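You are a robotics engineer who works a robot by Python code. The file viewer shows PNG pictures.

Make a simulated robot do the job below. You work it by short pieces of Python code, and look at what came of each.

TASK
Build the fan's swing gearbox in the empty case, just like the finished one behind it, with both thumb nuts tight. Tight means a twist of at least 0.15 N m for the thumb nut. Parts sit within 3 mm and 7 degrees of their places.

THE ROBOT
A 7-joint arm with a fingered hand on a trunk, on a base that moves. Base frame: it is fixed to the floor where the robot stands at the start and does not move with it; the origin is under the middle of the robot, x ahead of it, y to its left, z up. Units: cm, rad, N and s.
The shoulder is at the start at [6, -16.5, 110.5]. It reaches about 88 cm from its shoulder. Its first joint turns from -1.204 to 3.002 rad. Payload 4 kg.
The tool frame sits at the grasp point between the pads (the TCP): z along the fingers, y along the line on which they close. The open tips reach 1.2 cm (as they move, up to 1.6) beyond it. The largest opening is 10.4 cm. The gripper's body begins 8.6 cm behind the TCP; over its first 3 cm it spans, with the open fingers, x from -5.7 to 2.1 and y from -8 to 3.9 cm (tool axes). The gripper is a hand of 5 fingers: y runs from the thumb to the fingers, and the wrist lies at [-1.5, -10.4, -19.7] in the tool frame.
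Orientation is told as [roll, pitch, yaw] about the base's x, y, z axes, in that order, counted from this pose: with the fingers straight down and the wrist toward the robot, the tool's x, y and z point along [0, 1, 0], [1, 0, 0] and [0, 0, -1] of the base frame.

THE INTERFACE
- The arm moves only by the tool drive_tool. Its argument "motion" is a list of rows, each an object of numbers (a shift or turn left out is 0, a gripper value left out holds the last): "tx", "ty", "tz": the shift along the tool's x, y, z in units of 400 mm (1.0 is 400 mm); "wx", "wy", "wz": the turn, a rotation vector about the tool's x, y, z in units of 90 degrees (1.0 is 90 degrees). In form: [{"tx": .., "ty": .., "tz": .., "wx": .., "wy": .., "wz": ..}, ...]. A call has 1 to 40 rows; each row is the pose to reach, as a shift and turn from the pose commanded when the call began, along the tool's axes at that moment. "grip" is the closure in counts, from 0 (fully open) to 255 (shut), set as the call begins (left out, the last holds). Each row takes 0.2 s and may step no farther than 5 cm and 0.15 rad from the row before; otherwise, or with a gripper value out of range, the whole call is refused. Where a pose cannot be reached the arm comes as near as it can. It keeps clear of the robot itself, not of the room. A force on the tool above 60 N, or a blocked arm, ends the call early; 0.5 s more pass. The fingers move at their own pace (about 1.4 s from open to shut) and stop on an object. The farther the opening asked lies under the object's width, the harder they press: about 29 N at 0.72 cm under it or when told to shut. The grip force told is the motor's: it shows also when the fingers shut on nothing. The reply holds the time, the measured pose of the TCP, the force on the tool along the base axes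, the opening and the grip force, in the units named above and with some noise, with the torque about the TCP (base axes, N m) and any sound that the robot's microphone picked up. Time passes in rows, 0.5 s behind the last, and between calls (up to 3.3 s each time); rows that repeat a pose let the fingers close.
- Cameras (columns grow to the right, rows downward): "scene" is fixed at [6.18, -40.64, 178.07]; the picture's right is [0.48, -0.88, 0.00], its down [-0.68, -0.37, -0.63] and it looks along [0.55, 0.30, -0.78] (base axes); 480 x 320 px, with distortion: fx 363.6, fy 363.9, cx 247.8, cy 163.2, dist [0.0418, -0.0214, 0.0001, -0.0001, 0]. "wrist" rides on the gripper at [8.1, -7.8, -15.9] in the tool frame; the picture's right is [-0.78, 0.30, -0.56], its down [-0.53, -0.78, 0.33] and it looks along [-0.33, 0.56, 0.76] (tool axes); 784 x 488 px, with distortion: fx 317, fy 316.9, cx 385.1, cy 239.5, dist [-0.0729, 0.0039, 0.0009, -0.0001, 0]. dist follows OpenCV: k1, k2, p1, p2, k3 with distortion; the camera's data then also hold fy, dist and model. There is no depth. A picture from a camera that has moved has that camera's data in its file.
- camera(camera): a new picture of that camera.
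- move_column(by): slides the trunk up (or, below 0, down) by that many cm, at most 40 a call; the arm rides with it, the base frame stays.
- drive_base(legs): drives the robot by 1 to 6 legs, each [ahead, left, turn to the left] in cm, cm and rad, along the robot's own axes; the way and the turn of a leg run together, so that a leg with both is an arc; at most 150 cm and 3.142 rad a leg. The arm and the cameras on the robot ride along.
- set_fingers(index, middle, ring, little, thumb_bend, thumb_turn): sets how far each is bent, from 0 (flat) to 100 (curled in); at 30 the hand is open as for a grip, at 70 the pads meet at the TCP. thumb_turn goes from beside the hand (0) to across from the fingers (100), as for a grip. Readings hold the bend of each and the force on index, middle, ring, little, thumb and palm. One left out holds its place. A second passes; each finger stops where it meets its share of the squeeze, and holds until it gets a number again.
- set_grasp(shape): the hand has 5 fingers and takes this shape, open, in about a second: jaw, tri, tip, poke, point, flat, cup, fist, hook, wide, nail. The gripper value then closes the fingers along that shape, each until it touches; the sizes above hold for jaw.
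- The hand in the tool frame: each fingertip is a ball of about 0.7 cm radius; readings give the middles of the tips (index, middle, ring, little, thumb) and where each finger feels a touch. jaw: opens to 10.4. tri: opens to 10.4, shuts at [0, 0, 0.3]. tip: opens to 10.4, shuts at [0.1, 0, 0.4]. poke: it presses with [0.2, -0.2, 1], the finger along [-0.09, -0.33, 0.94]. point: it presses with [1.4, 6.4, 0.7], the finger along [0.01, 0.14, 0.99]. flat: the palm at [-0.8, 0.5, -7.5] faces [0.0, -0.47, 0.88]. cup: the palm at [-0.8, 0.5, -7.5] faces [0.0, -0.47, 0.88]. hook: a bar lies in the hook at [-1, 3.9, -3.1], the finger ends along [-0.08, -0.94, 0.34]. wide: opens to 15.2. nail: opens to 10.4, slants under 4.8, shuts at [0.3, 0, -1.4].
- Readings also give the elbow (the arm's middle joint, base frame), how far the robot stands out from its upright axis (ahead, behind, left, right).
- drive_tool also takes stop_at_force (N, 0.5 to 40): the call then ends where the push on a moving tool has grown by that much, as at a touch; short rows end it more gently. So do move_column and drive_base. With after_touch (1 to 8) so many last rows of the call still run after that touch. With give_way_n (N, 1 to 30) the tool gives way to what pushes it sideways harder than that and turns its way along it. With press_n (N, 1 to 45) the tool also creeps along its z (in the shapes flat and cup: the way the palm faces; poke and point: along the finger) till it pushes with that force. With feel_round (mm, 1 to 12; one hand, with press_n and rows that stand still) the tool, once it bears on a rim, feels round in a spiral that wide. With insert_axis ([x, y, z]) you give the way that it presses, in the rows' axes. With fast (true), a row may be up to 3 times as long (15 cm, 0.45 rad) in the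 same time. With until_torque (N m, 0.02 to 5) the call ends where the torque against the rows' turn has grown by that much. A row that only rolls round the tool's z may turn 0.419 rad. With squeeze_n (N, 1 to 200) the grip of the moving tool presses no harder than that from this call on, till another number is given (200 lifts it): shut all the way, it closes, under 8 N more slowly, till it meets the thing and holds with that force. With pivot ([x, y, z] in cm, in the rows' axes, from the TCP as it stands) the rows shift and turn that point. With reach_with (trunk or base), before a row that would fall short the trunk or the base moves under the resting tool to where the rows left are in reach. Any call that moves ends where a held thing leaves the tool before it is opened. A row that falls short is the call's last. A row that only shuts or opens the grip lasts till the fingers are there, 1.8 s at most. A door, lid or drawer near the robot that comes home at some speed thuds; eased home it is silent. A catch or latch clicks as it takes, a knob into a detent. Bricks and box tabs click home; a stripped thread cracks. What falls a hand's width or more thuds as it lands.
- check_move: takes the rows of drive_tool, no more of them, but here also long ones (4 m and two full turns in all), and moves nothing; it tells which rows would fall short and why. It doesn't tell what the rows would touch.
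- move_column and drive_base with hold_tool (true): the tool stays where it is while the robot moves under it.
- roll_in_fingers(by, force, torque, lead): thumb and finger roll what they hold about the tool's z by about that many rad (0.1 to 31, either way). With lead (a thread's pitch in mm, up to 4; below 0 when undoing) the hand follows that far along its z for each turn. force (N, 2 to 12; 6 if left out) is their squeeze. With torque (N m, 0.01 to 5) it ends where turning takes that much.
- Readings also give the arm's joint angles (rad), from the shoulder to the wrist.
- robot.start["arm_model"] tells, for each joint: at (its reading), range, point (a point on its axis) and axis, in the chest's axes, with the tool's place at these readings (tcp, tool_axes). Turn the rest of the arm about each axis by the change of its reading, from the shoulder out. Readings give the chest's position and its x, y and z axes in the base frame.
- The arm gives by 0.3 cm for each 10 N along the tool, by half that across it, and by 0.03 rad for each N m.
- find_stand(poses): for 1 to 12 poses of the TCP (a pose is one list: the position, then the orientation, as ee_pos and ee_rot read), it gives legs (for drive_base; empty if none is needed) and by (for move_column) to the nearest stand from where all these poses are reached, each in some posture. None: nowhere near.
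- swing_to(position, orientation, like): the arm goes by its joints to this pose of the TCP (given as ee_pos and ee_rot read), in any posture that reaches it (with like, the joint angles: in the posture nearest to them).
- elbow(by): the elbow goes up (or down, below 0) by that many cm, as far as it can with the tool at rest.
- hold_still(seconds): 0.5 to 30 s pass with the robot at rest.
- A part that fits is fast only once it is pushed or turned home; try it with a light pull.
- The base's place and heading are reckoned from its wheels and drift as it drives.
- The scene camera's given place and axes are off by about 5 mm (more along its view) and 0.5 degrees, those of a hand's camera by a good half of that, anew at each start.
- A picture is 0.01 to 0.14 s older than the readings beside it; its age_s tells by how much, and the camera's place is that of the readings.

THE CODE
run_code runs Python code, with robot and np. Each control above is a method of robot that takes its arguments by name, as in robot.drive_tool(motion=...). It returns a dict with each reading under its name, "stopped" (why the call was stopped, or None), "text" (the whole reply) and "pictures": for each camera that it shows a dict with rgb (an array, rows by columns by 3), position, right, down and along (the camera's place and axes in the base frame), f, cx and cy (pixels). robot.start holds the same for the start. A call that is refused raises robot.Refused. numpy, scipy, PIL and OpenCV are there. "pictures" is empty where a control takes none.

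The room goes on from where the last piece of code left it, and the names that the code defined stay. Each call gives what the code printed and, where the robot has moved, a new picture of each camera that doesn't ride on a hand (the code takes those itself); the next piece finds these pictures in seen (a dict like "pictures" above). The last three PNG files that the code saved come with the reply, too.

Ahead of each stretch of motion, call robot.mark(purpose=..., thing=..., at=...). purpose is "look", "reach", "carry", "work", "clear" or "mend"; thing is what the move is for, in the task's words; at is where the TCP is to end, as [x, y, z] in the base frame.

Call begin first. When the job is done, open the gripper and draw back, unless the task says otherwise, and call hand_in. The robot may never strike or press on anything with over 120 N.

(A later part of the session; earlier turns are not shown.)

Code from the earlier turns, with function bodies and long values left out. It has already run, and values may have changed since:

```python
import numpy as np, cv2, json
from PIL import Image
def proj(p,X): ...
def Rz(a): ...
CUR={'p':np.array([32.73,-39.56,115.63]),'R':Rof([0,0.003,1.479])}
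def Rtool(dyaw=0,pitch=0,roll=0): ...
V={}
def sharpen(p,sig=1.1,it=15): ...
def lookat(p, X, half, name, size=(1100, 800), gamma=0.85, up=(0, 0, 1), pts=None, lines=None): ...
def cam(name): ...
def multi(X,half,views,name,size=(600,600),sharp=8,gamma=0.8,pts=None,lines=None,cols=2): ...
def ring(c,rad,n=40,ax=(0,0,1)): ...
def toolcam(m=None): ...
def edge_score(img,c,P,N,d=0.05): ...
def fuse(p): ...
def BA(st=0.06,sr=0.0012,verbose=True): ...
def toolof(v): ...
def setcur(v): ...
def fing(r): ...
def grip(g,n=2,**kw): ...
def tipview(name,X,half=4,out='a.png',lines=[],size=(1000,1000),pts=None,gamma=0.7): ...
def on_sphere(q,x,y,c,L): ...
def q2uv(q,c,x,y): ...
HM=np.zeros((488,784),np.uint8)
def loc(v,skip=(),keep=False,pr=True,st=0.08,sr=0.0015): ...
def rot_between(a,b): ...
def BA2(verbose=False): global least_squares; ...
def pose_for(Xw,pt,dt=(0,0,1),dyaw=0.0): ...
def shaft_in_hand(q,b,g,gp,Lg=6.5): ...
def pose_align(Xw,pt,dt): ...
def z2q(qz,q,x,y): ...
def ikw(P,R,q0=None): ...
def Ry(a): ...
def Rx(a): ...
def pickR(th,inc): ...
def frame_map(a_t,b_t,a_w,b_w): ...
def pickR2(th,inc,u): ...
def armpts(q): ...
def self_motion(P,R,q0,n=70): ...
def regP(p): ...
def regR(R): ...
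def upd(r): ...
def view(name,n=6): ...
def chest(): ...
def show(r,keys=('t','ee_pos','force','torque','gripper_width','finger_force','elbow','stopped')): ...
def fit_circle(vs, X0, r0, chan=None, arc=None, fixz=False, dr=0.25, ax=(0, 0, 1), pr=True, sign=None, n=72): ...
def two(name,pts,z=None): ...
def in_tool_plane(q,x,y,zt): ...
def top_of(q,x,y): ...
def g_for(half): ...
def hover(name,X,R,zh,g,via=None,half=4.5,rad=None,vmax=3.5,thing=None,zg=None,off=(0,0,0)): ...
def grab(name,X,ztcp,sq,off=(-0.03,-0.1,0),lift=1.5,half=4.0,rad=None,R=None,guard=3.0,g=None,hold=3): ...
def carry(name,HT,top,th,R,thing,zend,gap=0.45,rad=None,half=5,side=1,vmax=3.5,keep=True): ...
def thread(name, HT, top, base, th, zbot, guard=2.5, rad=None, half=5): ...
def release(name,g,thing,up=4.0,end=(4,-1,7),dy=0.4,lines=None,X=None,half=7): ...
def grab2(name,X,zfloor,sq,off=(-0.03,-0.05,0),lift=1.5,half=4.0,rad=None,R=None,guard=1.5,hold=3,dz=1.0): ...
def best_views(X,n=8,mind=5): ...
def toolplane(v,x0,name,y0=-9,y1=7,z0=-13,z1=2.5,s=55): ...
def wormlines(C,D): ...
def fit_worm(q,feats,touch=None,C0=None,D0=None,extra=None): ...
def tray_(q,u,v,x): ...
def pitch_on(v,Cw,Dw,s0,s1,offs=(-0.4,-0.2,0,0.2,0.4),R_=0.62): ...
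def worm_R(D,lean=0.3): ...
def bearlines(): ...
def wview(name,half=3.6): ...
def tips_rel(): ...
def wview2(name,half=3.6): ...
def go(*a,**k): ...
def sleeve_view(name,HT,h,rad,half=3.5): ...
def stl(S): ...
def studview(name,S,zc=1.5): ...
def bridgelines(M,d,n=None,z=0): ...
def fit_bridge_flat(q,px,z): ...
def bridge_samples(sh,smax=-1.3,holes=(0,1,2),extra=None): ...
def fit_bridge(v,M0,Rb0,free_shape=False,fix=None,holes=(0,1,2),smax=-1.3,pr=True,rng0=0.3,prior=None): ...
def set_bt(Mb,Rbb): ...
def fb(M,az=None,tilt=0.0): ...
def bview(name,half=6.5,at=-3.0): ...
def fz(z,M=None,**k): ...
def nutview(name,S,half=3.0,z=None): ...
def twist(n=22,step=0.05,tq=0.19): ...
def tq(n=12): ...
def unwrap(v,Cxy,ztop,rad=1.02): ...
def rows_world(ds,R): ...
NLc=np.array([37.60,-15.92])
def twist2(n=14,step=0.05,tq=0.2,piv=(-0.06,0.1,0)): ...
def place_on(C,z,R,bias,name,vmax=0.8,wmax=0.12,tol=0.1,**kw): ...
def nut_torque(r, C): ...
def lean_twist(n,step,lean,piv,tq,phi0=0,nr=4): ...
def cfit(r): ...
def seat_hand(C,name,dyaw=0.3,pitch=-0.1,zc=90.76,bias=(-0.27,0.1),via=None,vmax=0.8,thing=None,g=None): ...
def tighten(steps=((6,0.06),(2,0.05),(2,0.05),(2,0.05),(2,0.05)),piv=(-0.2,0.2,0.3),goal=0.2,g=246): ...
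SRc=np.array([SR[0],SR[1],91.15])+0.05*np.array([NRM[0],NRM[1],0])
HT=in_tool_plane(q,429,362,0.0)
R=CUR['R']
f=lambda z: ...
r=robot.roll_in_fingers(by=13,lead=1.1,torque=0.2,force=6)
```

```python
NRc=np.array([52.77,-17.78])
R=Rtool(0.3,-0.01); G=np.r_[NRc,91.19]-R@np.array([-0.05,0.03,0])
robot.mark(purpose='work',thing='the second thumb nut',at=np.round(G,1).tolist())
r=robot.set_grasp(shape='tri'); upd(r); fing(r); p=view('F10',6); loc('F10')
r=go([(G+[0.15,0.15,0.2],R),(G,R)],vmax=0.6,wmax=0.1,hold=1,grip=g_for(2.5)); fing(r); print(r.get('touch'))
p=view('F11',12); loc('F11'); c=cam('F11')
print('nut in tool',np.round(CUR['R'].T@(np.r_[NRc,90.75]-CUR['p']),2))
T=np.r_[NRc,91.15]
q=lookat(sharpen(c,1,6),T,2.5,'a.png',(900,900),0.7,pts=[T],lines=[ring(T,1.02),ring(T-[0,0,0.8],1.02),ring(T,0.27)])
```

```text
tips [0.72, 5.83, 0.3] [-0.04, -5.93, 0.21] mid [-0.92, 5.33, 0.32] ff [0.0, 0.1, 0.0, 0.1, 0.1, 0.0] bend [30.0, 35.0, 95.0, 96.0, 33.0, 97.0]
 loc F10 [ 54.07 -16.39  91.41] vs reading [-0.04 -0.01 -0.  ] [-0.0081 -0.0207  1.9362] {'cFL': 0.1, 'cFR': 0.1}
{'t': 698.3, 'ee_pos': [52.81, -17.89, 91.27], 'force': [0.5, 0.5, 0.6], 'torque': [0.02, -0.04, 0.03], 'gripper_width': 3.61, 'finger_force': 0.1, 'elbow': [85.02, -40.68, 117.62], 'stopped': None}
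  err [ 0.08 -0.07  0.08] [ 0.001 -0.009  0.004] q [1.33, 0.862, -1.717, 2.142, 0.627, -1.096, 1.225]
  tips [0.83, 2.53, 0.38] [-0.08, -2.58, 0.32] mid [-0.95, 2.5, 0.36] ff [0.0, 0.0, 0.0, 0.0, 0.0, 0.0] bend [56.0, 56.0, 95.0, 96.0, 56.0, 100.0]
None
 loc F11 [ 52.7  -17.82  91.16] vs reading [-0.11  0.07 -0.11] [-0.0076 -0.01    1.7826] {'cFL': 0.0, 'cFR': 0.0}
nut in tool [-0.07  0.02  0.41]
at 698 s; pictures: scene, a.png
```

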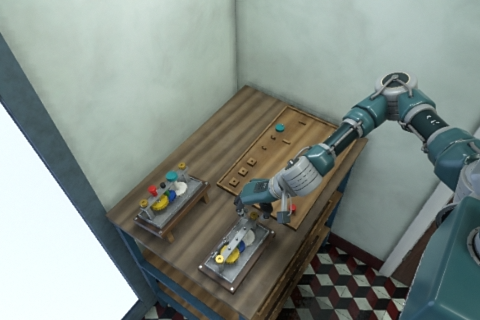

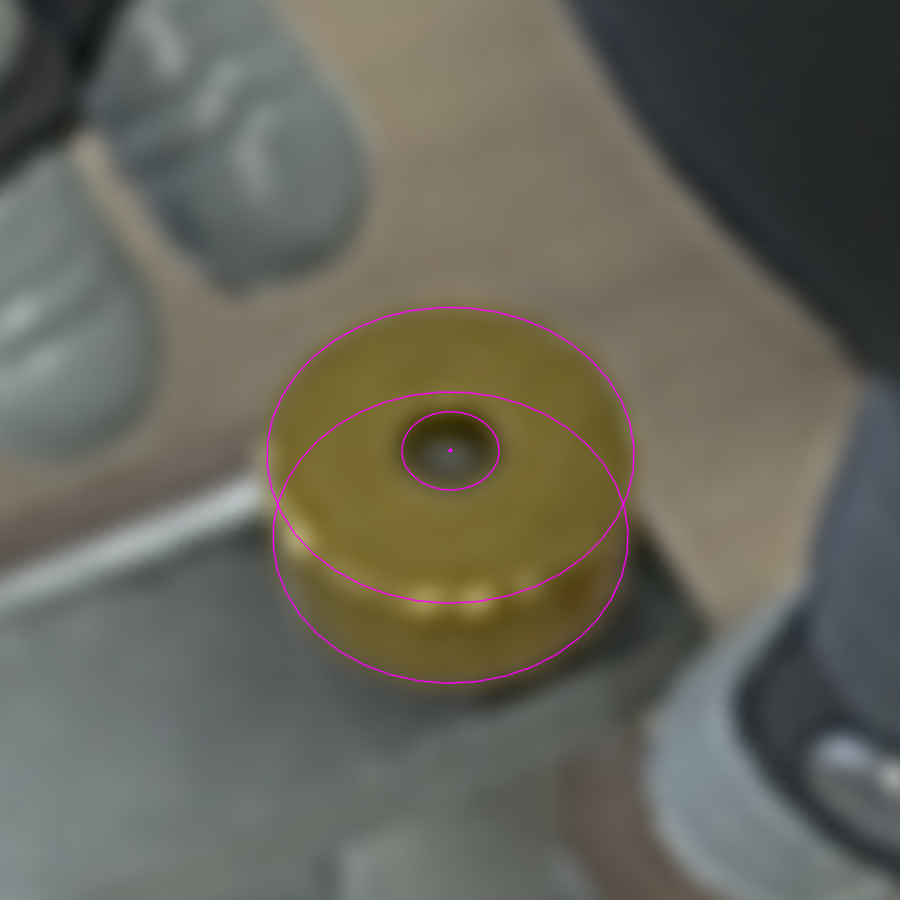

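```python
log,ok=tighten(steps=((8,0.05),(2,0.05),(2,0.05),(2,0.05),(2,0.05)),piv=(-0.06,0.1,0.3),goal=0.2,g=255)
p=view('F12',12); loc('F12'); c=cam('F12')
q=lookat(sharpen(c,1,6),T,4.0,'a.png',(900,900),0.8,pts=[T],lines=[ring(T,1.02)])
Image.fromarray(np.vstack([unwrap(n,NRc,91.15) for n in ['F9','F10','F11','F12']])).save('b.png')
```

```text
tips [1.13, 0.3, 0.26] [0.0, -0.86, 0.1] mid [-0.95, 0.68, 0.16] ff [14.1, 20.2, 0.1, 0.1, 21.5, 0.1] bend [71.0, 70.0, 100.0, 100.0, 67.0, 100.0]
[[1.09, 0.34, 0.16], [-0.76, 0.75, 0.28], None, None, [-0.03, -0.83, 0.11]]
  nut centre [0.08 0.18] angles [  9. 146. -96.] tq 0.04 F tool [-1.3 -6.6 -0. ]
703.8 [52.35, -18.16, 91.27] yaw 1.402 ff [0.1, 17.2, 0.0, 0.0, 24.8, 0.0] tips [0.96, 0.38, 0.33] [-0.99, -0.84, -0.58] [0.8, -0.12, 0.0] None
   [None, [-0.68, -0.49, 0.06], None, None, [0.46, -0.14, 0.49]]
  lost a contact; tq 0.23
 loc F12 [ 52.24 -18.16  91.29] vs reading [-0.11  0.    0.02] [ 0.0045 -0.0011  1.4021] {'cFL': 0.0, 'mFR': 0.1}
at 704 s; pictures: scene, a.png, b.png
```

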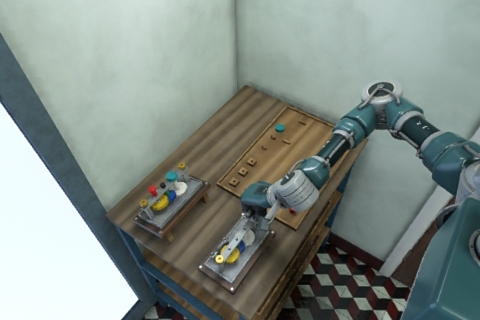

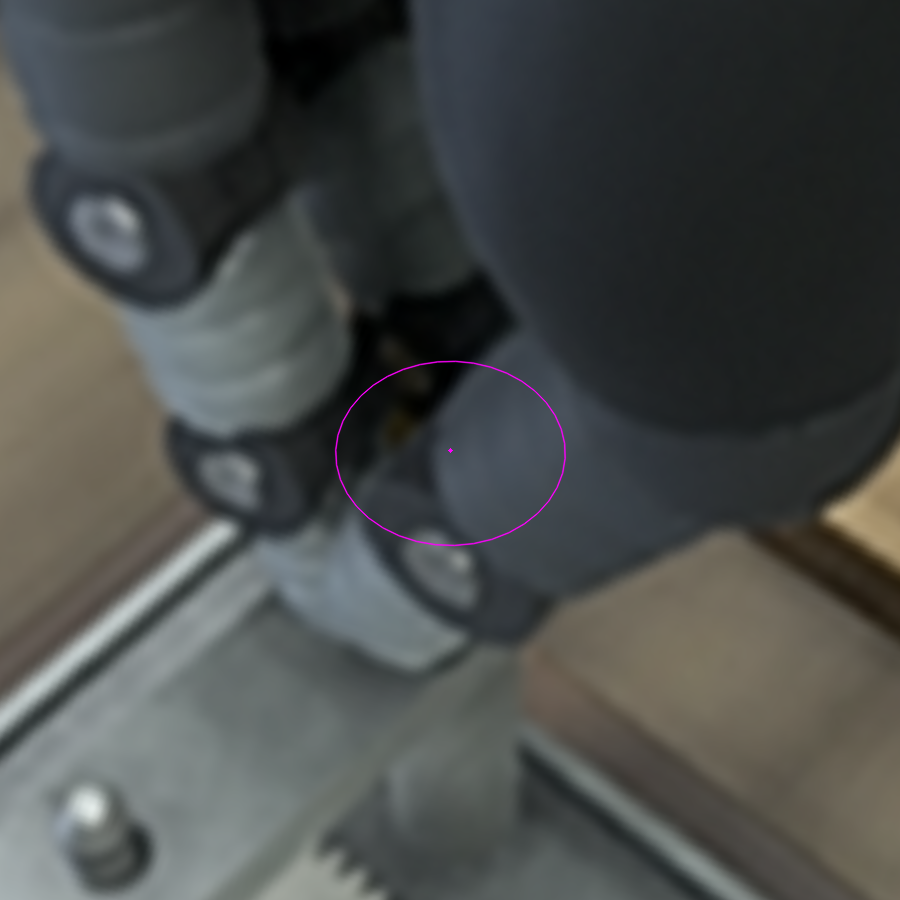

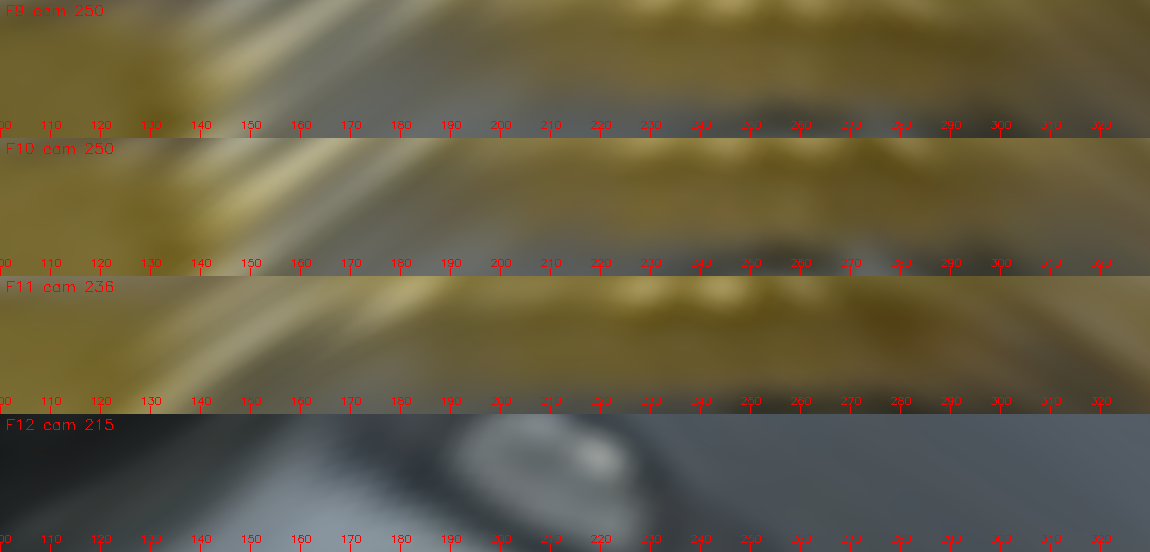

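```python
r=CUR['r']; print(r['text'])
OFFV=np.array([-0.11,0.0,0]); print('nut torque %.3f'%nut_torque(r,NRc))
print('nut in tool',np.round(CUR['R'].T@(np.r_[NRc,91.15]-CUR['p']),2))
for t in r['touch']:
    if t is not None:
        w=CUR['p']+CUR['R']@np.array(t); print(np.round(w,2),'rad',np.round(np.linalg.norm(w[:2]-NRc),2))
Image.fromarray(np.asarray(V['F12']['rgb']).astype(np.uint8)).resize((1568,976),Image.BICUBIC).save('a.png')
```

```text
t: 703.8
ee_pos: [52.35, -18.16, 91.27]
ee_rot: [0.003, -0.001, 1.402]
force: [-7.9, -7.0, 4.2]
torque: [-0.03, 0.09, 0.23]
gripper_width: 0.0
finger_force: 28.8
shape: tri
bend: [71.0, 76.0, 100.0, 100.0, 70.0, 99.0]
finger forces: [0.1, 17.2, 0.0, 0.0, 24.8, 0.0]
fingertips: [[0.96, 0.38, 0.33], [-0.99, -0.84, -0.58], [-2.49, -0.34, -6.61], [-3.77, -0.63, -7.04], [0.8, -0.12, 0.0]]
touch: [-, [-0.68, -0.49, 0.06], -, -, [0.46, -0.14, 0.49]]
joint angles: [1.276, 0.75, -1.662, 2.145, 0.576, -1.428, 1.593]
elbow: [82.12, -38.03, 115.53]
joints allow a turn about the tool's z of: [1.571, -4.189]
trunk travel left (down, up): [-72.7, 18.3]
robot x, y, heading: [41.48, -65.44, 1.477]
stands out: [52.2, 24.0, 24.0, 44.9]
chest position: [41.38, -65.28, 123.48]
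chest axes: [[0.0933, 0.9956, -0.0004], [-0.9956, 0.0933, 0.0008], [0.0008, 0.0003, 1.0]]
stops so far: 1
nut torque 0.237
nut in tool [-0.46  0.46  0.14]
[ 52.82 -18.76  91.22] rad 0.98
[ 51.76 -18.22  90.8 ] rad 1.1
at 704 s; pictures: a.png
```

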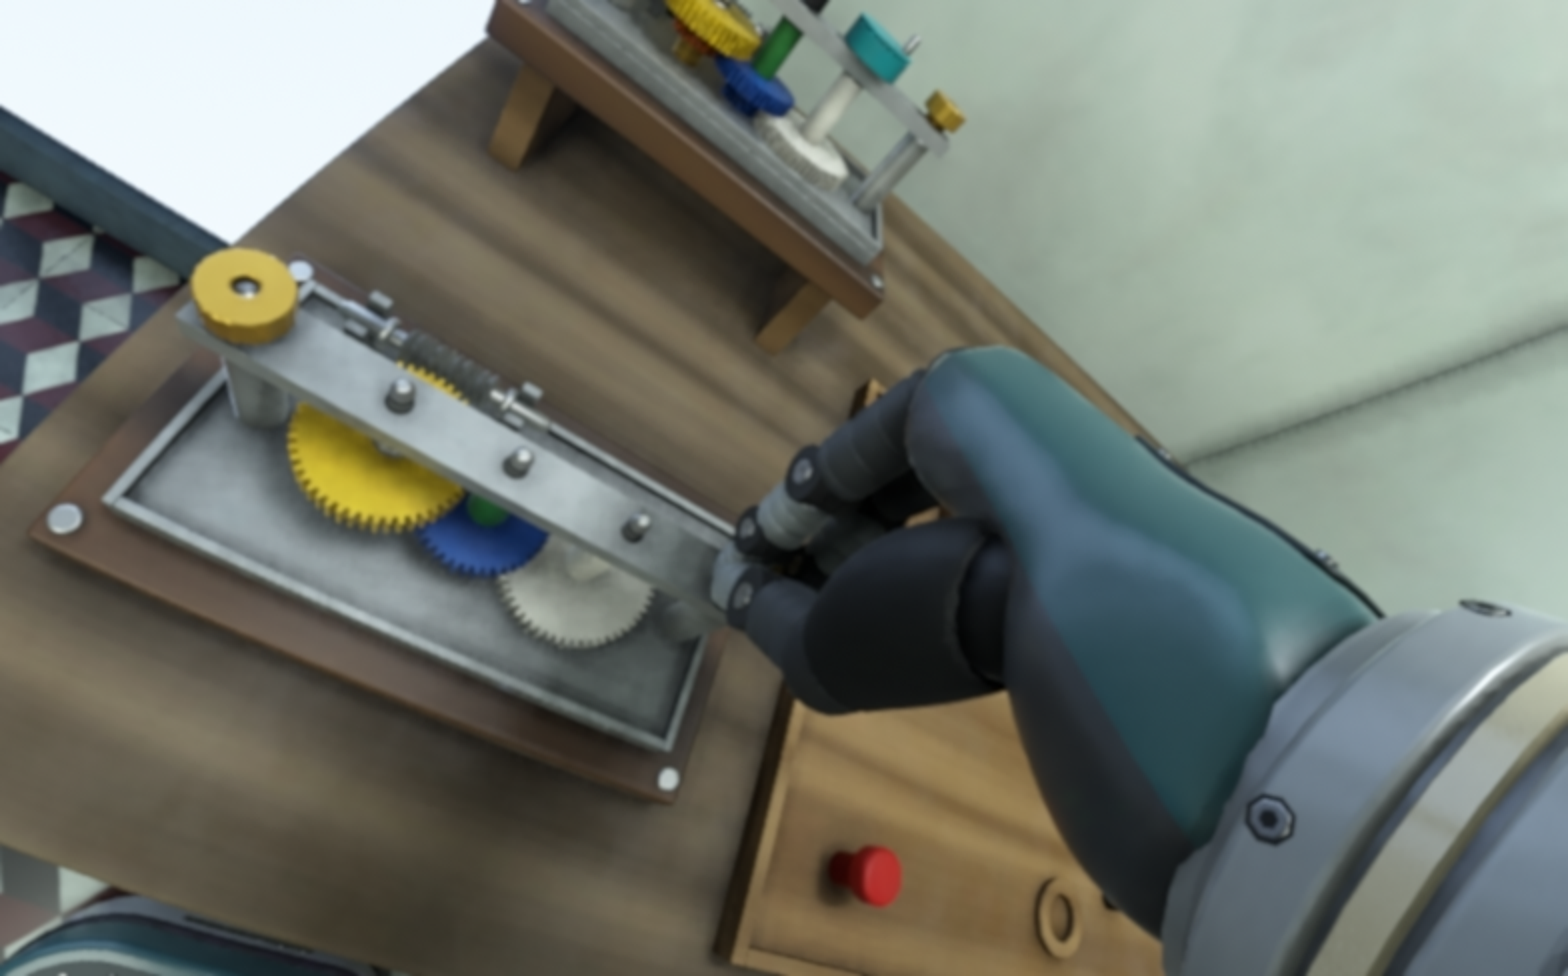

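```python
for i in range(2):
    r=robot.hold_still(seconds=0.5); upd(r); print(r['t'],r['ee_pos'],r['torque'],r['force'],r['finger forces'],r['fingertips'][0],r['fingertips'][1],r['fingertips'][4],r.get('touch'),'nut torque %.3f'%nut_torque(r,NRc))
```

```text
704.3 [52.35, -18.16, 91.27] [-0.04, 0.1, 0.21] [-7.6, -6.7, 4.7] [0.1, 17.2, 0.0, 0.0, 25.1, 0.0] [0.96, 0.38, 0.33] [-0.99, -0.84, -0.58] [0.8, -0.12, 0.0] [None, [-0.75, -0.46, 0.1], None, None, [0.51, -0.06, 0.43]] nut torque 0.217
704.8 [52.35, -18.16, 91.27] [-0.1, 0.08, 0.18] [-7.6, -6.7, 4.0] [0.1, 17.2, 0.0, 0.0, 25.0, 0.0] [0.96, 0.38, 0.33] [-0.99, -0.84, -0.58] [0.8, -0.12, 0.0] [None, [-0.73, -0.48, 0.05], None, None, [0.51, -0.09, 0.47]] nut torque 0.187
at 705 s; pictures: scene
```

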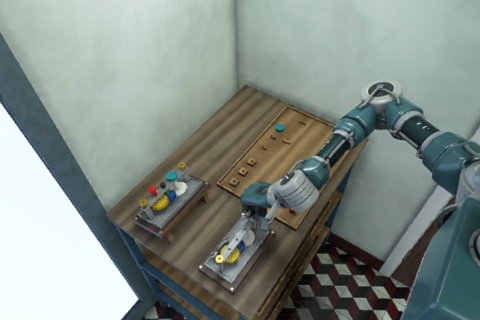

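```python
robot.mark(purpose='clear',thing='the second thumb nut',at=[52.3,-18.1,93.6])
R=CUR['R']
r=robot.drive_tool(motion=rows_world([(-0.1,-0.1,0.1),(-0.3,-0.2,0.5),(-0.4,-0.3,1.1),(-0.4,-0.3,1.8),(-0.6,-0.2,2.4)],R),squeeze_n=3); upd(r); show(r); fing(r); print(r.get('touch'))
p=view('F13',12); loc('F13'); c=cam('F13')
q=lookat(sharpen(c,1,6),T,4.0,'a.png',(900,900),0.8,pts=[T],lines=[ring(T,1.02)])
Image.fromarray(np.vstack([unwrap(n,NRc,91.15) for n in ['F9','F10','F11','F13']])).save('b.png')
```

```text
{'t': 706.4, 'ee_pos': [52.24, -17.97, 93.0], 'force': [-0.9, 0.2, 0.5], 'torque': [-0.02, -0.01, -0.03], 'gripper_width': 0.0, 'finger_force': 3.5, 'elbow': [82.07, -37.53, 116.22], 'stopped': 'stopped in row 5: the held thing left the tool; the commanded pose is now the measured one'}
  !! stopped in row 5: the held thing left the tool; the commanded pose is now the measured one
  tips [0.81, 0.16, 0.42] [0.13, -0.39, 0.26] mid [-0.9, 0.43, 0.16] ff [0.0, 0.0, 0.1, 0.0, 0.1, 0.1] bend [70.0, 71.0, 100.0, 100.0, 72.0, 100.0]
None
 loc F13 [ 52.25 -18.02  93.06] vs reading [ 0.01 -0.05  0.06] [-0.002  -0.0057  1.3833] {'cFL': 0.0, 'cFR': 0.2, 'mFR': 0.2}
at 706 s; pictures: scene, a.png, b.png
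```

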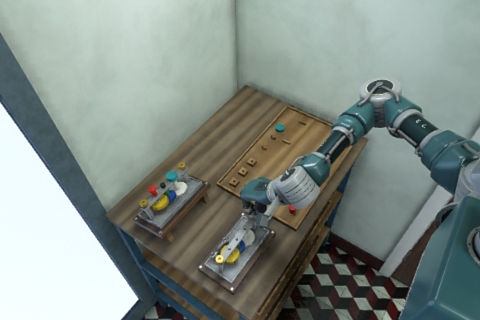

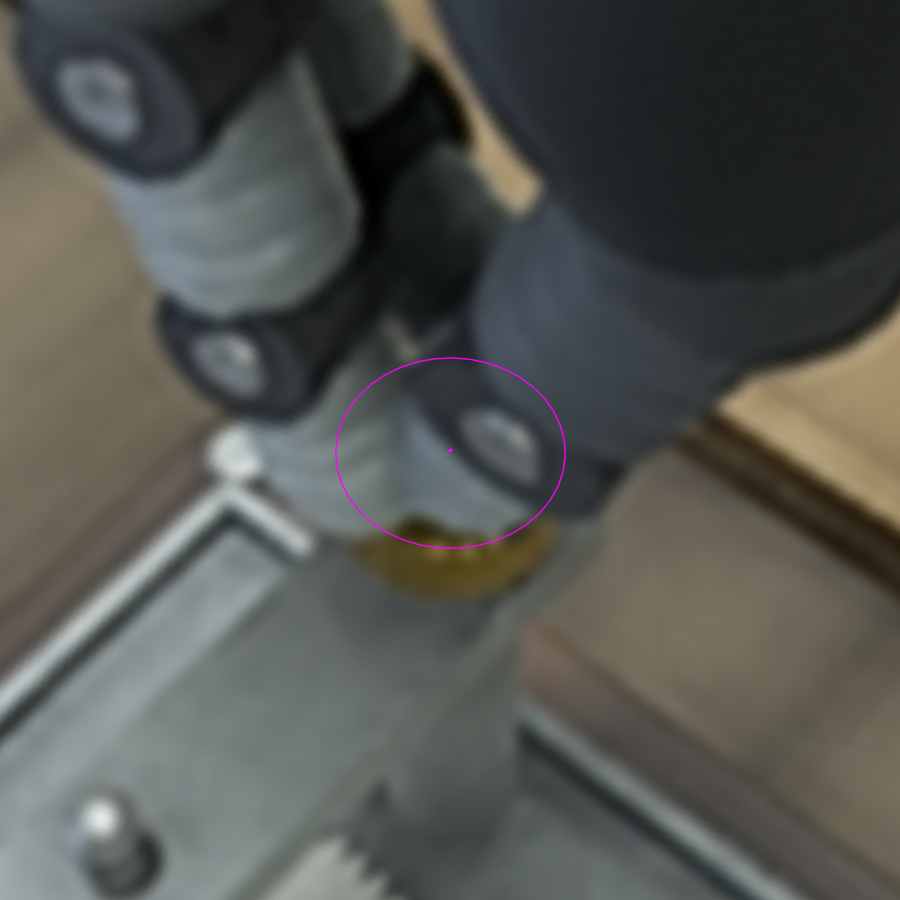

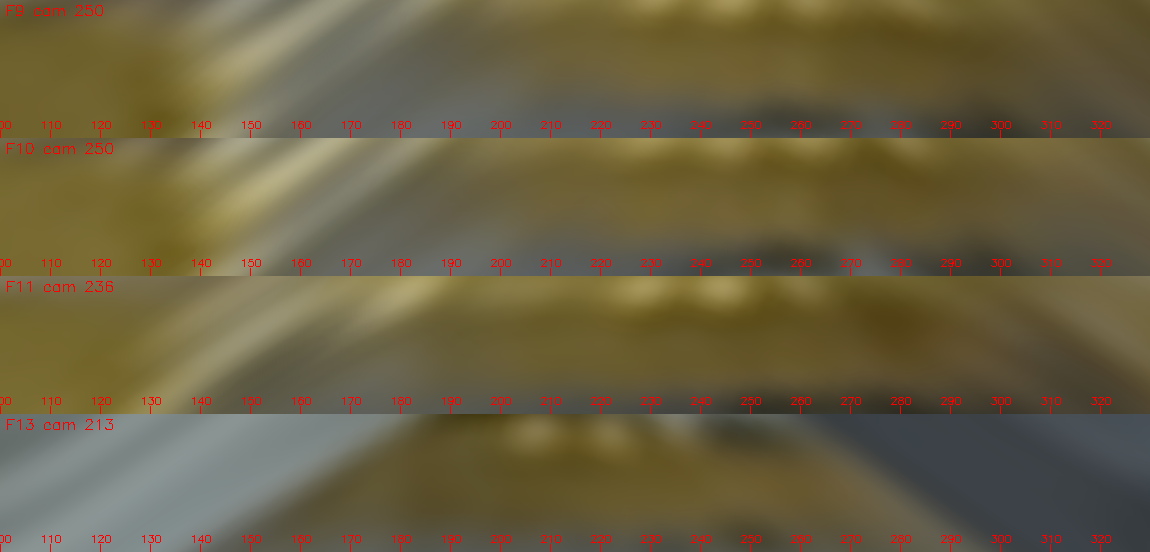

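```python
R=Rtool(0.3,-0.025); G=np.r_[NLc,91.15]-R@np.array([-0.04,0.05,0])
robot.mark(purpose='work',thing='the first thumb nut',at=np.round(G,1).tolist())
r=go([(CUR['p']+[-3,0.3,0.7],Rtool(0.0,-0.01)),(G+[1.5,0,2.4],R),(G+[0,0,1.3],R),(G,R)],vmax=2.0,grip=g_for(2.4),squeeze_n=200); fing(r); print(r.get('touch'))
p=view('E35',12); loc('E35'); c=cam('E35')
d=CUR['R'].T@(np.r_[NLc,90.8]-CUR['p']); print('nut in tool',np.round(d,2))
TL=np.r_[NLc,91.15]
q=lookat(sharpen(c,1,6),TL,2.5,'a.png',(900,900),0.7,pts=[TL],lines=[ring(TL,1.02),ring(TL-[0,0,0.8],1.02),ring(TL,0.27)])
```

```text
{'t': 708.8, 'ee_pos': [37.64, -15.84, 91.18], 'force': [-0.7, -0.4, 0.5], 'torque': [-0.01, 0.02, -0.02], 'gripper_width': 3.14, 'finger_force': 0.0, 'elbow': [72.41, -31.48, 114.36], 'stopped': None}
  err [0.07 0.14 0.03] [-0.001  0.003 -0.003] q [1.295, 0.401, -1.667, 1.95, 0.595, -1.316, 1.395]
  tips [0.85, 2.41, 0.4] [-0.04, -2.54, 0.34] mid [-0.93, 2.46, 0.42] ff [0.1, 0.1, 0.1, 0.1, 0.0, 0.1] bend [57.0, 57.0, 95.0, 96.0, 58.0, 100.0]
None
 loc E35 [ 37.54 -15.94  91.21] vs reading [-0.1  -0.1   0.03] [ 0.0027 -0.0256  1.7786] {'cFL': 0.1, 'mFL': 0.1}
nut in tool [-0.06  0.    0.41]
at 709 s; pictures: scene, a.png
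```

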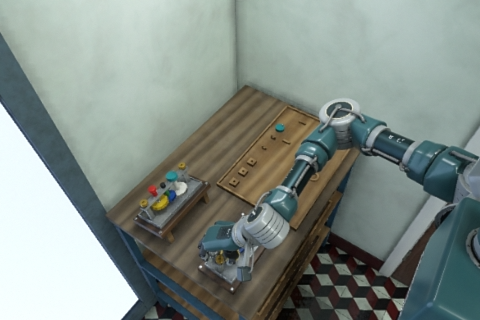

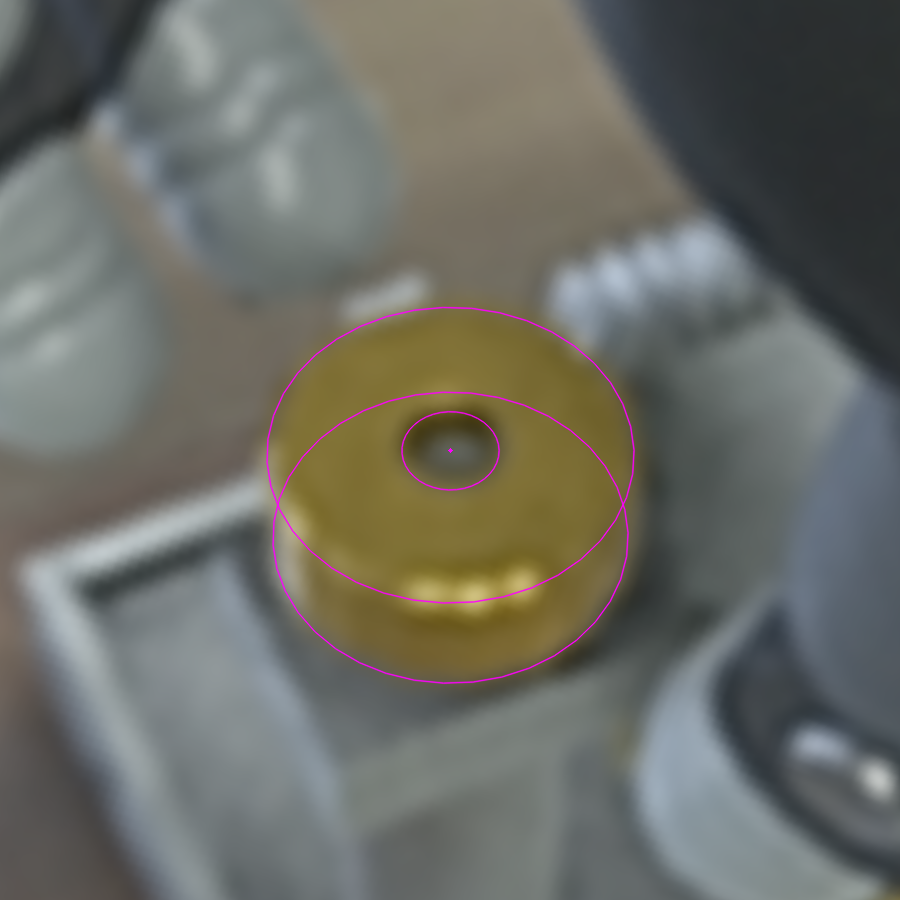

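```python
rows=[dict(tz=0.04/40),dict(tz=0.04/40,ty=-0.1/40),dict(tz=0.04/40,ty=-0.3/40),dict(tz=0.04/40,ty=-0.5/40),dict(tz=0.04/40,ty=-0.6/40)]
r=robot.drive_tool(motion=rows,grip=255,squeeze_n=200); upd(r); show(r); fing(r); print(r.get('touch')); cc=cfit(r)
```

```text
{'t': 711.3, 'ee_pos': [37.24, -17.34, 91.21], 'force': [-5.7, -13.8, 1.7], 'torque': [-0.03, 0.03, -0.03], 'gripper_width': 0.3, 'finger_force': 28.5, 'elbow': [72.52, -31.42, 113.89], 'stopped': None}
  tips [0.6, 0.32, 0.12] [0.1, 0.3, -0.25] mid [-1.03, -0.74, -0.47] ff [0.0, 0.0, 0.1, 0.0, 0.1, 0.0] bend [72.0, 76.0, 100.0, 100.0, 71.0, 100.0]
None
at 711 s; pictures: scene
```

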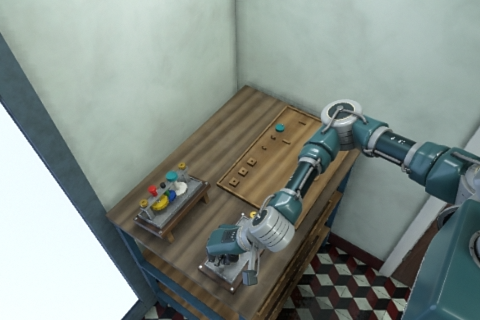

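```python
robot.mark(purpose='mend',thing='the first thumb nut',at=[37.3,-17.3,93.4])
R=CUR['R']
r=robot.drive_tool(motion=rows_world([(-0.2,-0.5,0.0),(-0.4,-1.0,0.3),(-0.4,-1.2,0.9),(-0.4,-1.1,1.6),(-0.3,-0.8,2.3)],R),squeeze_n=3); upd(r); show(r); fing(r); print(r.get('touch'))
p=view('E36',12); loc('E36'); c=cam('E36')
q=lookat(sharpen(c,1,6),TL,4.0,'a.png',(900,900),0.8,pts=[TL],lines=[ring(TL,1.02)])
Image.fromarray(np.vstack([unwrap(n,NLc,91.15) for n in ['E24','E32','E35','E36']])).save('b.png')
```

```text
{'t': 712.5, 'ee_pos': [37.17, -17.51, 91.51], 'force': [1.2, 0.5, 2.0], 'torque': [-0.02, 0.01, 0.02], 'gripper_width': 0.01, 'finger_force': 10.0, 'elbow': [72.77, -31.37, 114.02], 'stopped': 'stopped in row 4: the held thing left the tool; the commanded pose is now the measured one'}
  !! stopped in row 4: the held thing left the tool; the commanded pose is now the measured one
  tips [0.86, 0.5, 0.36] [0.23, 0.05, 0.04] mid [-0.9, -0.39, -0.1] ff [0.1, 0.0, 0.0, 0.0, 0.0, 0.0] bend [70.0, 74.0, 98.0, 99.0, 73.0, 100.0]
None
 loc E36 [ 37.22 -17.55  91.57] vs reading [ 0.05 -0.04  0.06] [ 0.0033 -0.0258  1.7774] {'cFL': 0.0, 'mFL': 0.0}
at 712 s; pictures: scene, a.png, b.png
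```

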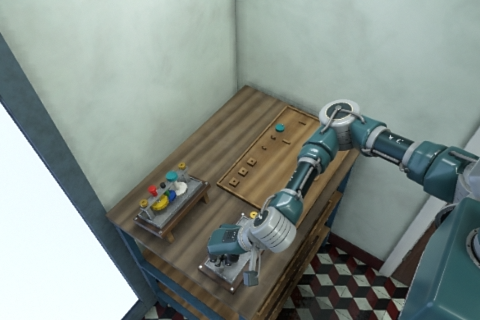

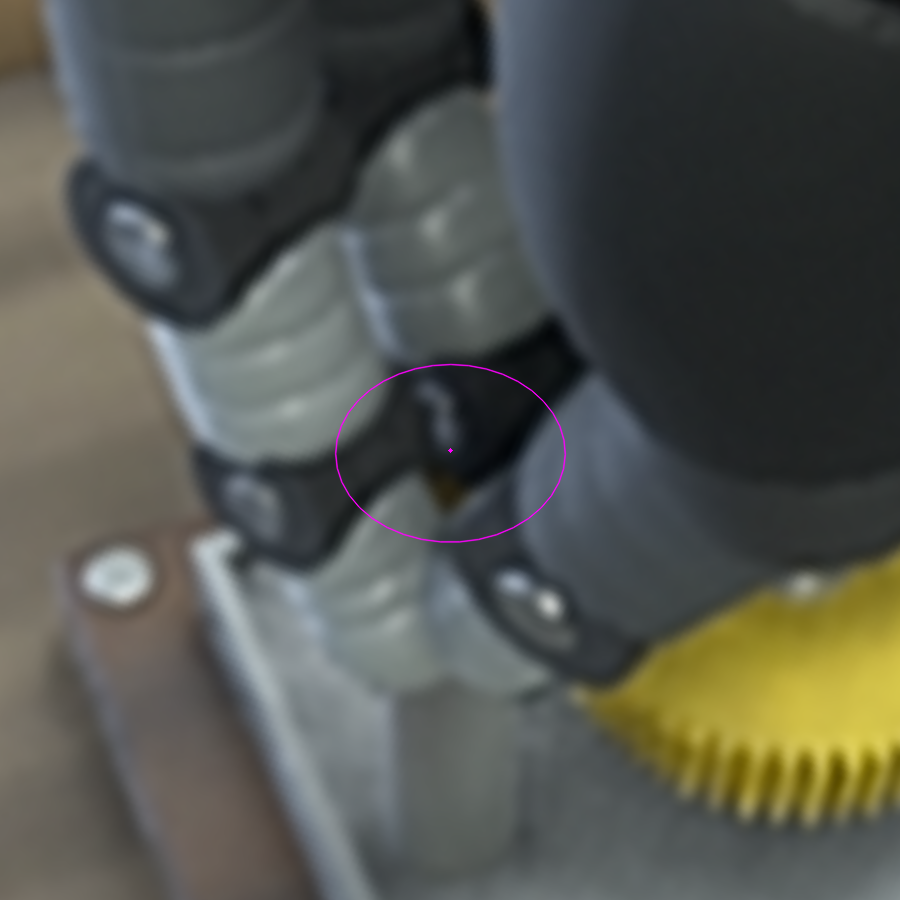

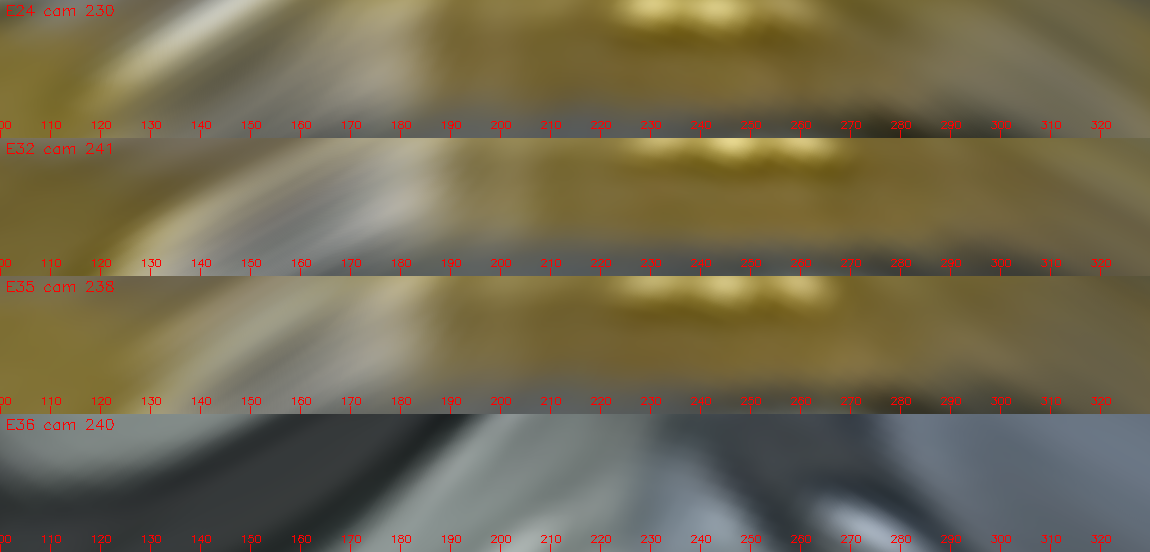

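```python
robot.mark(purpose='clear',thing='the first thumb nut',at=[39.5,-19.0,94.5])
r=go([(CUR['p']+[0,-0.2,1.4],CUR['R']),(np.array([39.5,-19.0,94.5]),Rtool(0.1,-0.02))],vmax=1.5); fing(r); print(r.get('touch'))
p=view('E37',12); loc('E37'); c=cam('E37')
q=lookat(sharpen(c,1,6),TL,4.0,'a.png',(900,900),0.8,pts=[TL],lines=[ring(TL,1.02)])
Image.fromarray(np.vstack([unwrap(n,NLc,91.15) for n in ['E24','E34','E35','E37']])).save('b.png')
ims=[]
for X in ([63.42,-25.14,84.3],[83.89,-24.79,83.5]):
    bv=best_views(np.array(X),4); print(bv)
    ims.append(np.hstack([lookat(sharpen(cam(n),1,6),X,2.5,None,(400,400),0.6,pts=[X])['drawn'] for _,n in bv]))
Image.fromarray(np.vstack(ims)).save('c.png')
```

```text
{'t': 713.8, 'ee_pos': [39.52, -18.95, 94.46], 'force': [0.5, -0.2, 0.6], 'torque': [0.01, -0.02, -0.02], 'gripper_width': 0.01, 'finger_force': 2.9, 'elbow': [72.64, -31.38, 114.51], 'stopped': None}
  err [ 0.02  0.05 -0.04] [ 0.    -0.004  0.001] q [1.3, 0.412, -1.604, 2.093, 0.616, -1.58, 1.576]
  tips [0.75, 0.6, 0.39] [0.18, -0.19, 0.19] mid [-0.94, -0.22, 0.08] ff [0.0, 0.0, 0.1, 0.0, 0.1, 0.0] bend [70.0, 73.0, 100.0, 100.0, 71.0, 100.0]
None
 loc E37 [ 39.42 -19.05  94.49] vs reading [-0.1  -0.1   0.03] [-0.0016 -0.0214  1.5837] {'cFL': 1.0, 'cFR': 0.1, 'mFL': 0.3}
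[(18.1, 'E2'), (18.6, 'E1'), (19.6, 'A2'), (20.2, 'A1')]
[(14.1, 'C6'), (14.1, 'C7'), (14.8, 'C8'), (15.9, 'C2')]
at 714 s; pictures: scene, a.png, b.png, c.png
```

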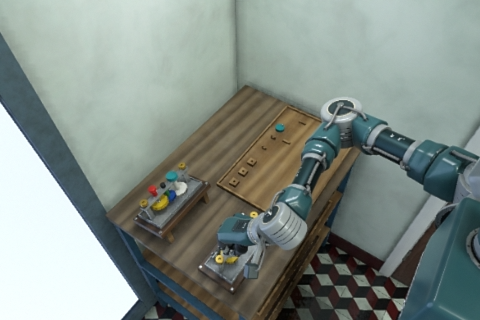

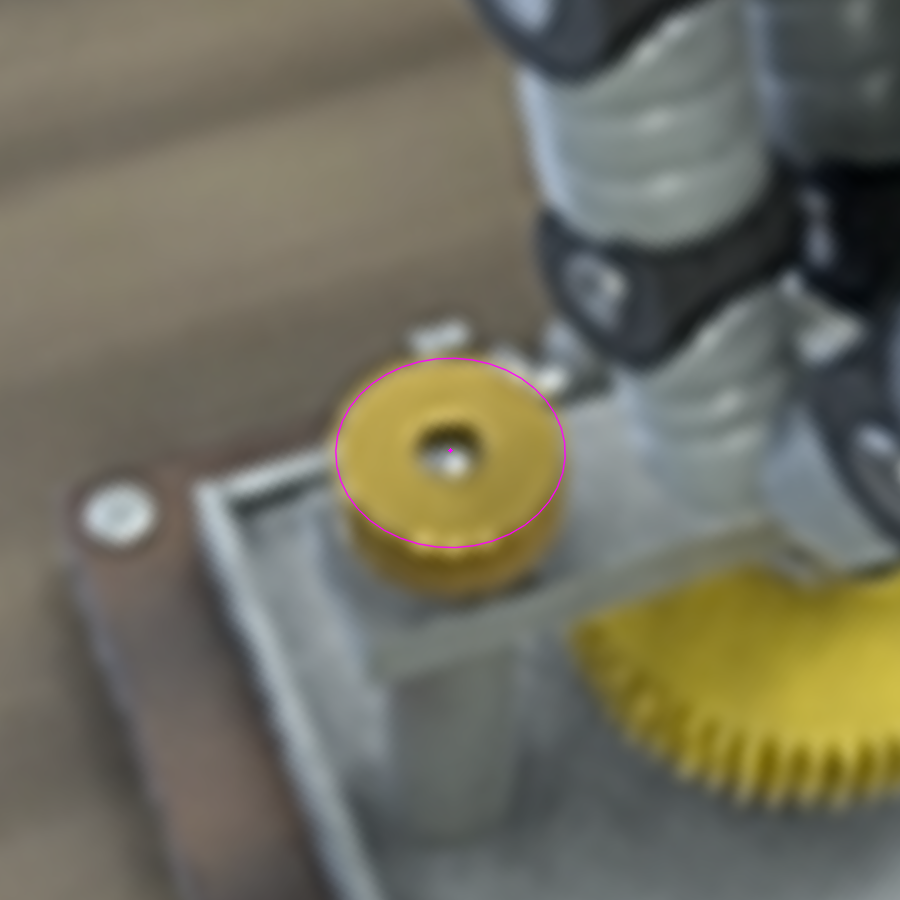

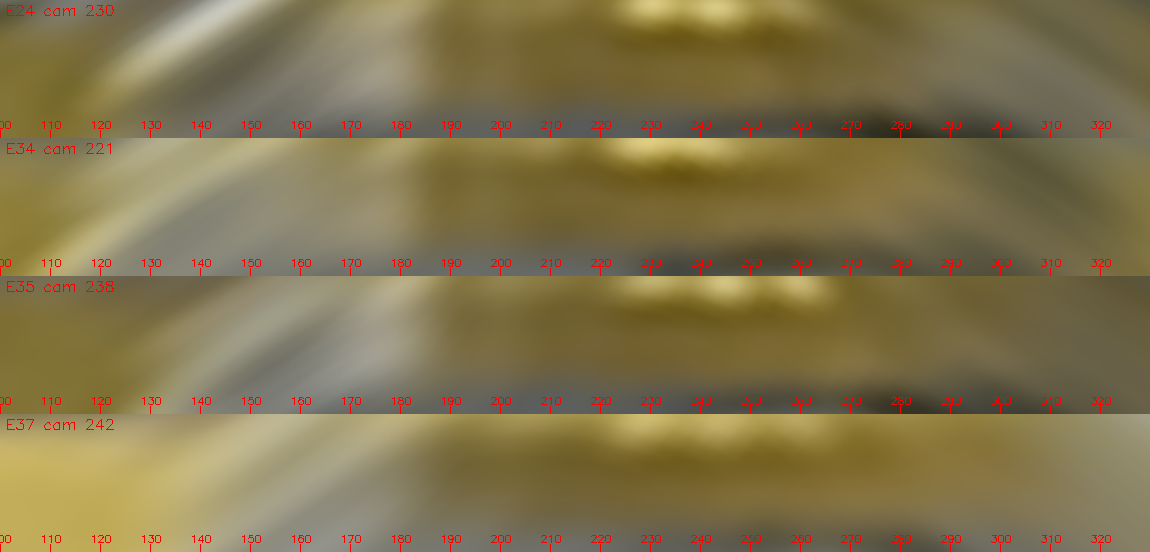

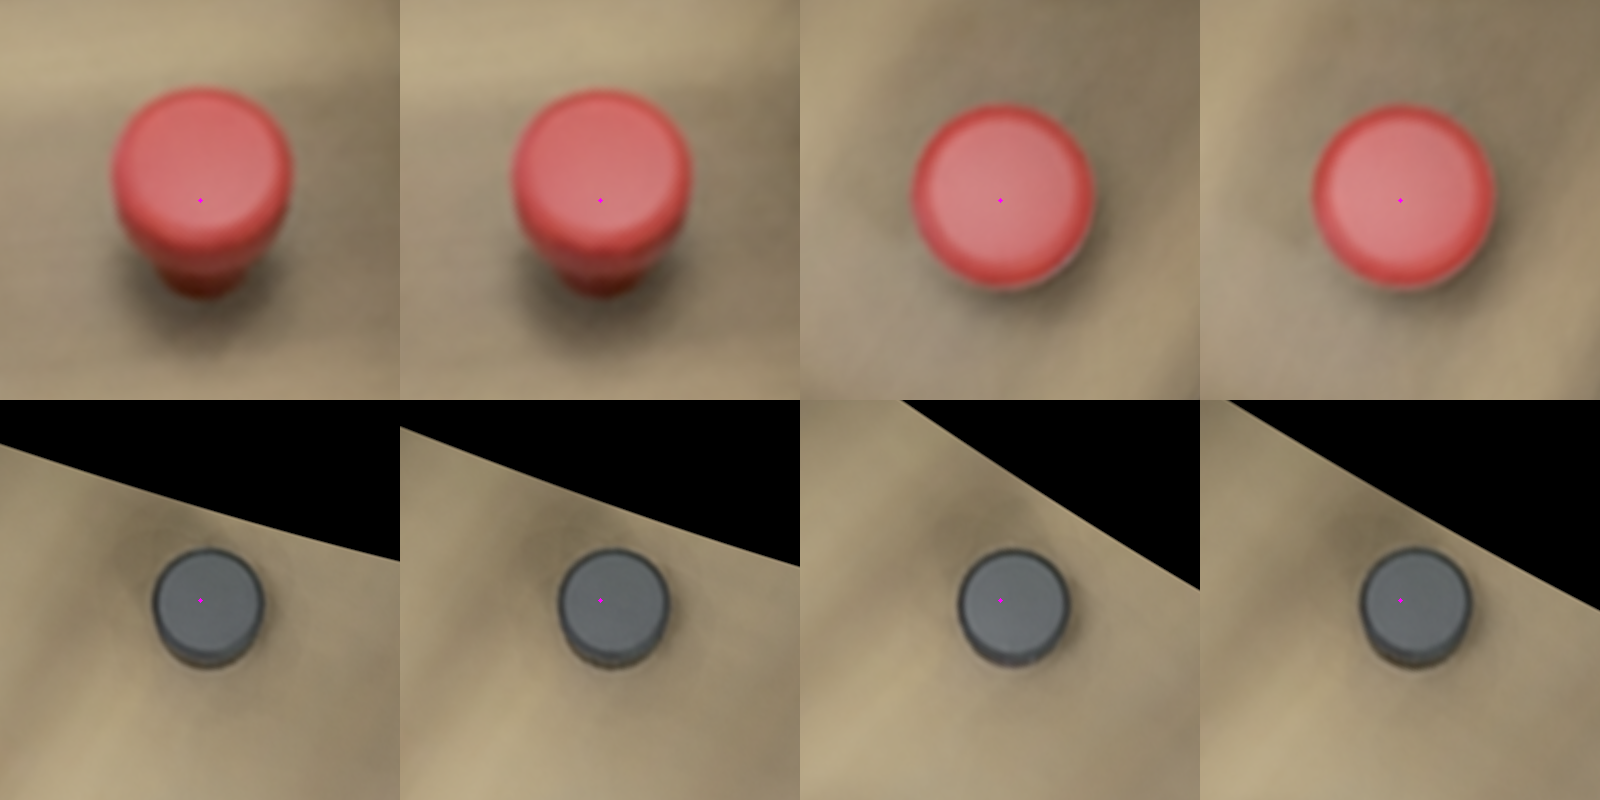

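```python
def side_views(X,n=6,maxd=40):
    out=[]
    for k in V:
        try: c=cam(k)
        except Exception: continue
        d=np.array(X)-c['position']; D=np.linalg.norm(d)
        if D>maxd or d@c['along']<0.55*D: continue
        u,w=proj(c,X)[0]
        if not(25<u<759 and 25<w<463) or HM[int(w),int(u)]: continue
        out.append((np.hypot(d[0],d[1])/D/D,k,round(D,1),round(float(np.degrees(np.arcsin(-d[2]/D)))),round(float(np.degrees(np.arctan2(d[1],d[0]))))))
    out.sort(reverse=True); return [o[1:] for o in out[:n]]
for X in ([83.95,-24.8,83.5],[63.42,-25.14,84.3],[92.86,-7.8,83.6]): print(side_views(X,14))
print(side_views([47,7,97],14))
```

```text
[('E2', np.float64(29.3), 36, 19), ('E1', np.float64(29.5), 37, 19), ('M0', np.float64(39.0), 43, 8), ('L1', np.float64(33.7), 52, 13), ('N2', np.float64(19.0), 70, 50), ('N1', np.float64(19.8), 71, 53), ('L3', np.float64(16.4), 75, 41), ('L2', np.float64(19.8), 73, 76), ('C6', np.float64(14.1), 79, 23), ('L4', np.float64(17.8), 76, 39), ('C7', np.float64(14.1), 80, 26), ('C4', np.float64(17.1), 78, 22), ('C2', np.float64(15.9), 79, 33), ('C3', np.float64(15.9), 79, 30)]
[('C6', np.float64(22.3), 36, 178), ('C7', np.float64(22.4), 36, 178), ('C8', np.float64(23.5), 36, 177), ('C2', np.float64(23.4), 39, 176), ('C3', np.float64(23.4), 39, 176), ('C4', np.float64(23.5), 43, 177), ('C1', np.float64(24.3), 43, 176), ('C5', np.float64(24.4), 43, 177), ('N2', np.float64(24.1), 45, 164), ('N1', np.float64(25.0), 46, 164), ('E2', np.float64(18.1), 65, 77), ('F12', np.float64(30.0), 48, -2), ('E1', np.float64(18.6), 66, 77), ('F13', np.float64(31.5), 50, -3)]
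[('L3', np.float64(28.0), 34, 58), ('Q3', np.float64(21.2), 52, 54), ('Q4', np.float64(22.0), 51, 54), ('O1', np.float64(26.5), 42, 55), ('L4', np.float64(28.8), 37, 58), ('Q2', np.float64(21.9), 53, 54), ('Q1', np.float64(22.3), 53, 54), ('L2', np.float64(31.2), 37, 66), ('X2', np.float64(33.6), 33, -26), ('X1', np.float64(33.8), 33, -26), ('I1', np.float64(33.5), 34, 13), ('I2', np.float64(33.6), 34, 13), ('G6', np.float64(39.7), 32, 6), ('F2', np.float64(16.8), 70, 7)]
[('B', np.float64(29.2), 20, 83), ('D3', np.float64(33.6), 13, 72), ('E30', np.float64(33.1), 17, 51), ('D2', np.float64(33.6), 15, 72), ('H5', np.float64(34.1), 11, 68), ('H4', np.float64(34.1), 12, 68), ('H2', np.float64(34.1), 13, 68), ('H2b', np.float64(34.1), 13, 68), ('H3', np.float64(34.3), 12, 68), ('H6', np.float64(34.2), 12, 68), ('H10', np.float64(35.0), 7, 69), ('H9', np.float64(35.0), 7, 69), ('D1', np.float64(34.1), 15, 72), ('H8', np.float64(35.2), 8, 69)]
at 714 s; pictures: none, as the robot has not moved
```

```python
qk=multi([83.95,-24.85,83.5],2.0,['E2','E1','N2','C7','L3','L2'],'a.png',(500,500),gamma=0.6,cols=3,lines=[ring([83.95,-24.85,82.82],0.68),ring([83.95,-24.85,84.02],0.68)])
qr=multi([63.42,-25.14,84.3],2.5,['C6','C4','N2','E2','F12','A2'],'b.png',(500,500),gamma=0.7,cols=3,lines=[ring([63.42,-25.14,82.82],0.65),ring([63.42,-25.14,85.2],1.08),ring([63.42,-25.14,84.4],1.08)])
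qm=multi([47.5,7.2,96.5],9,['B','D3','E30','H5'],'c.png',(900,500),gamma=0.8,cols=2)
```

```text
at 714 s; pictures: a.png, b.png, c.png
```

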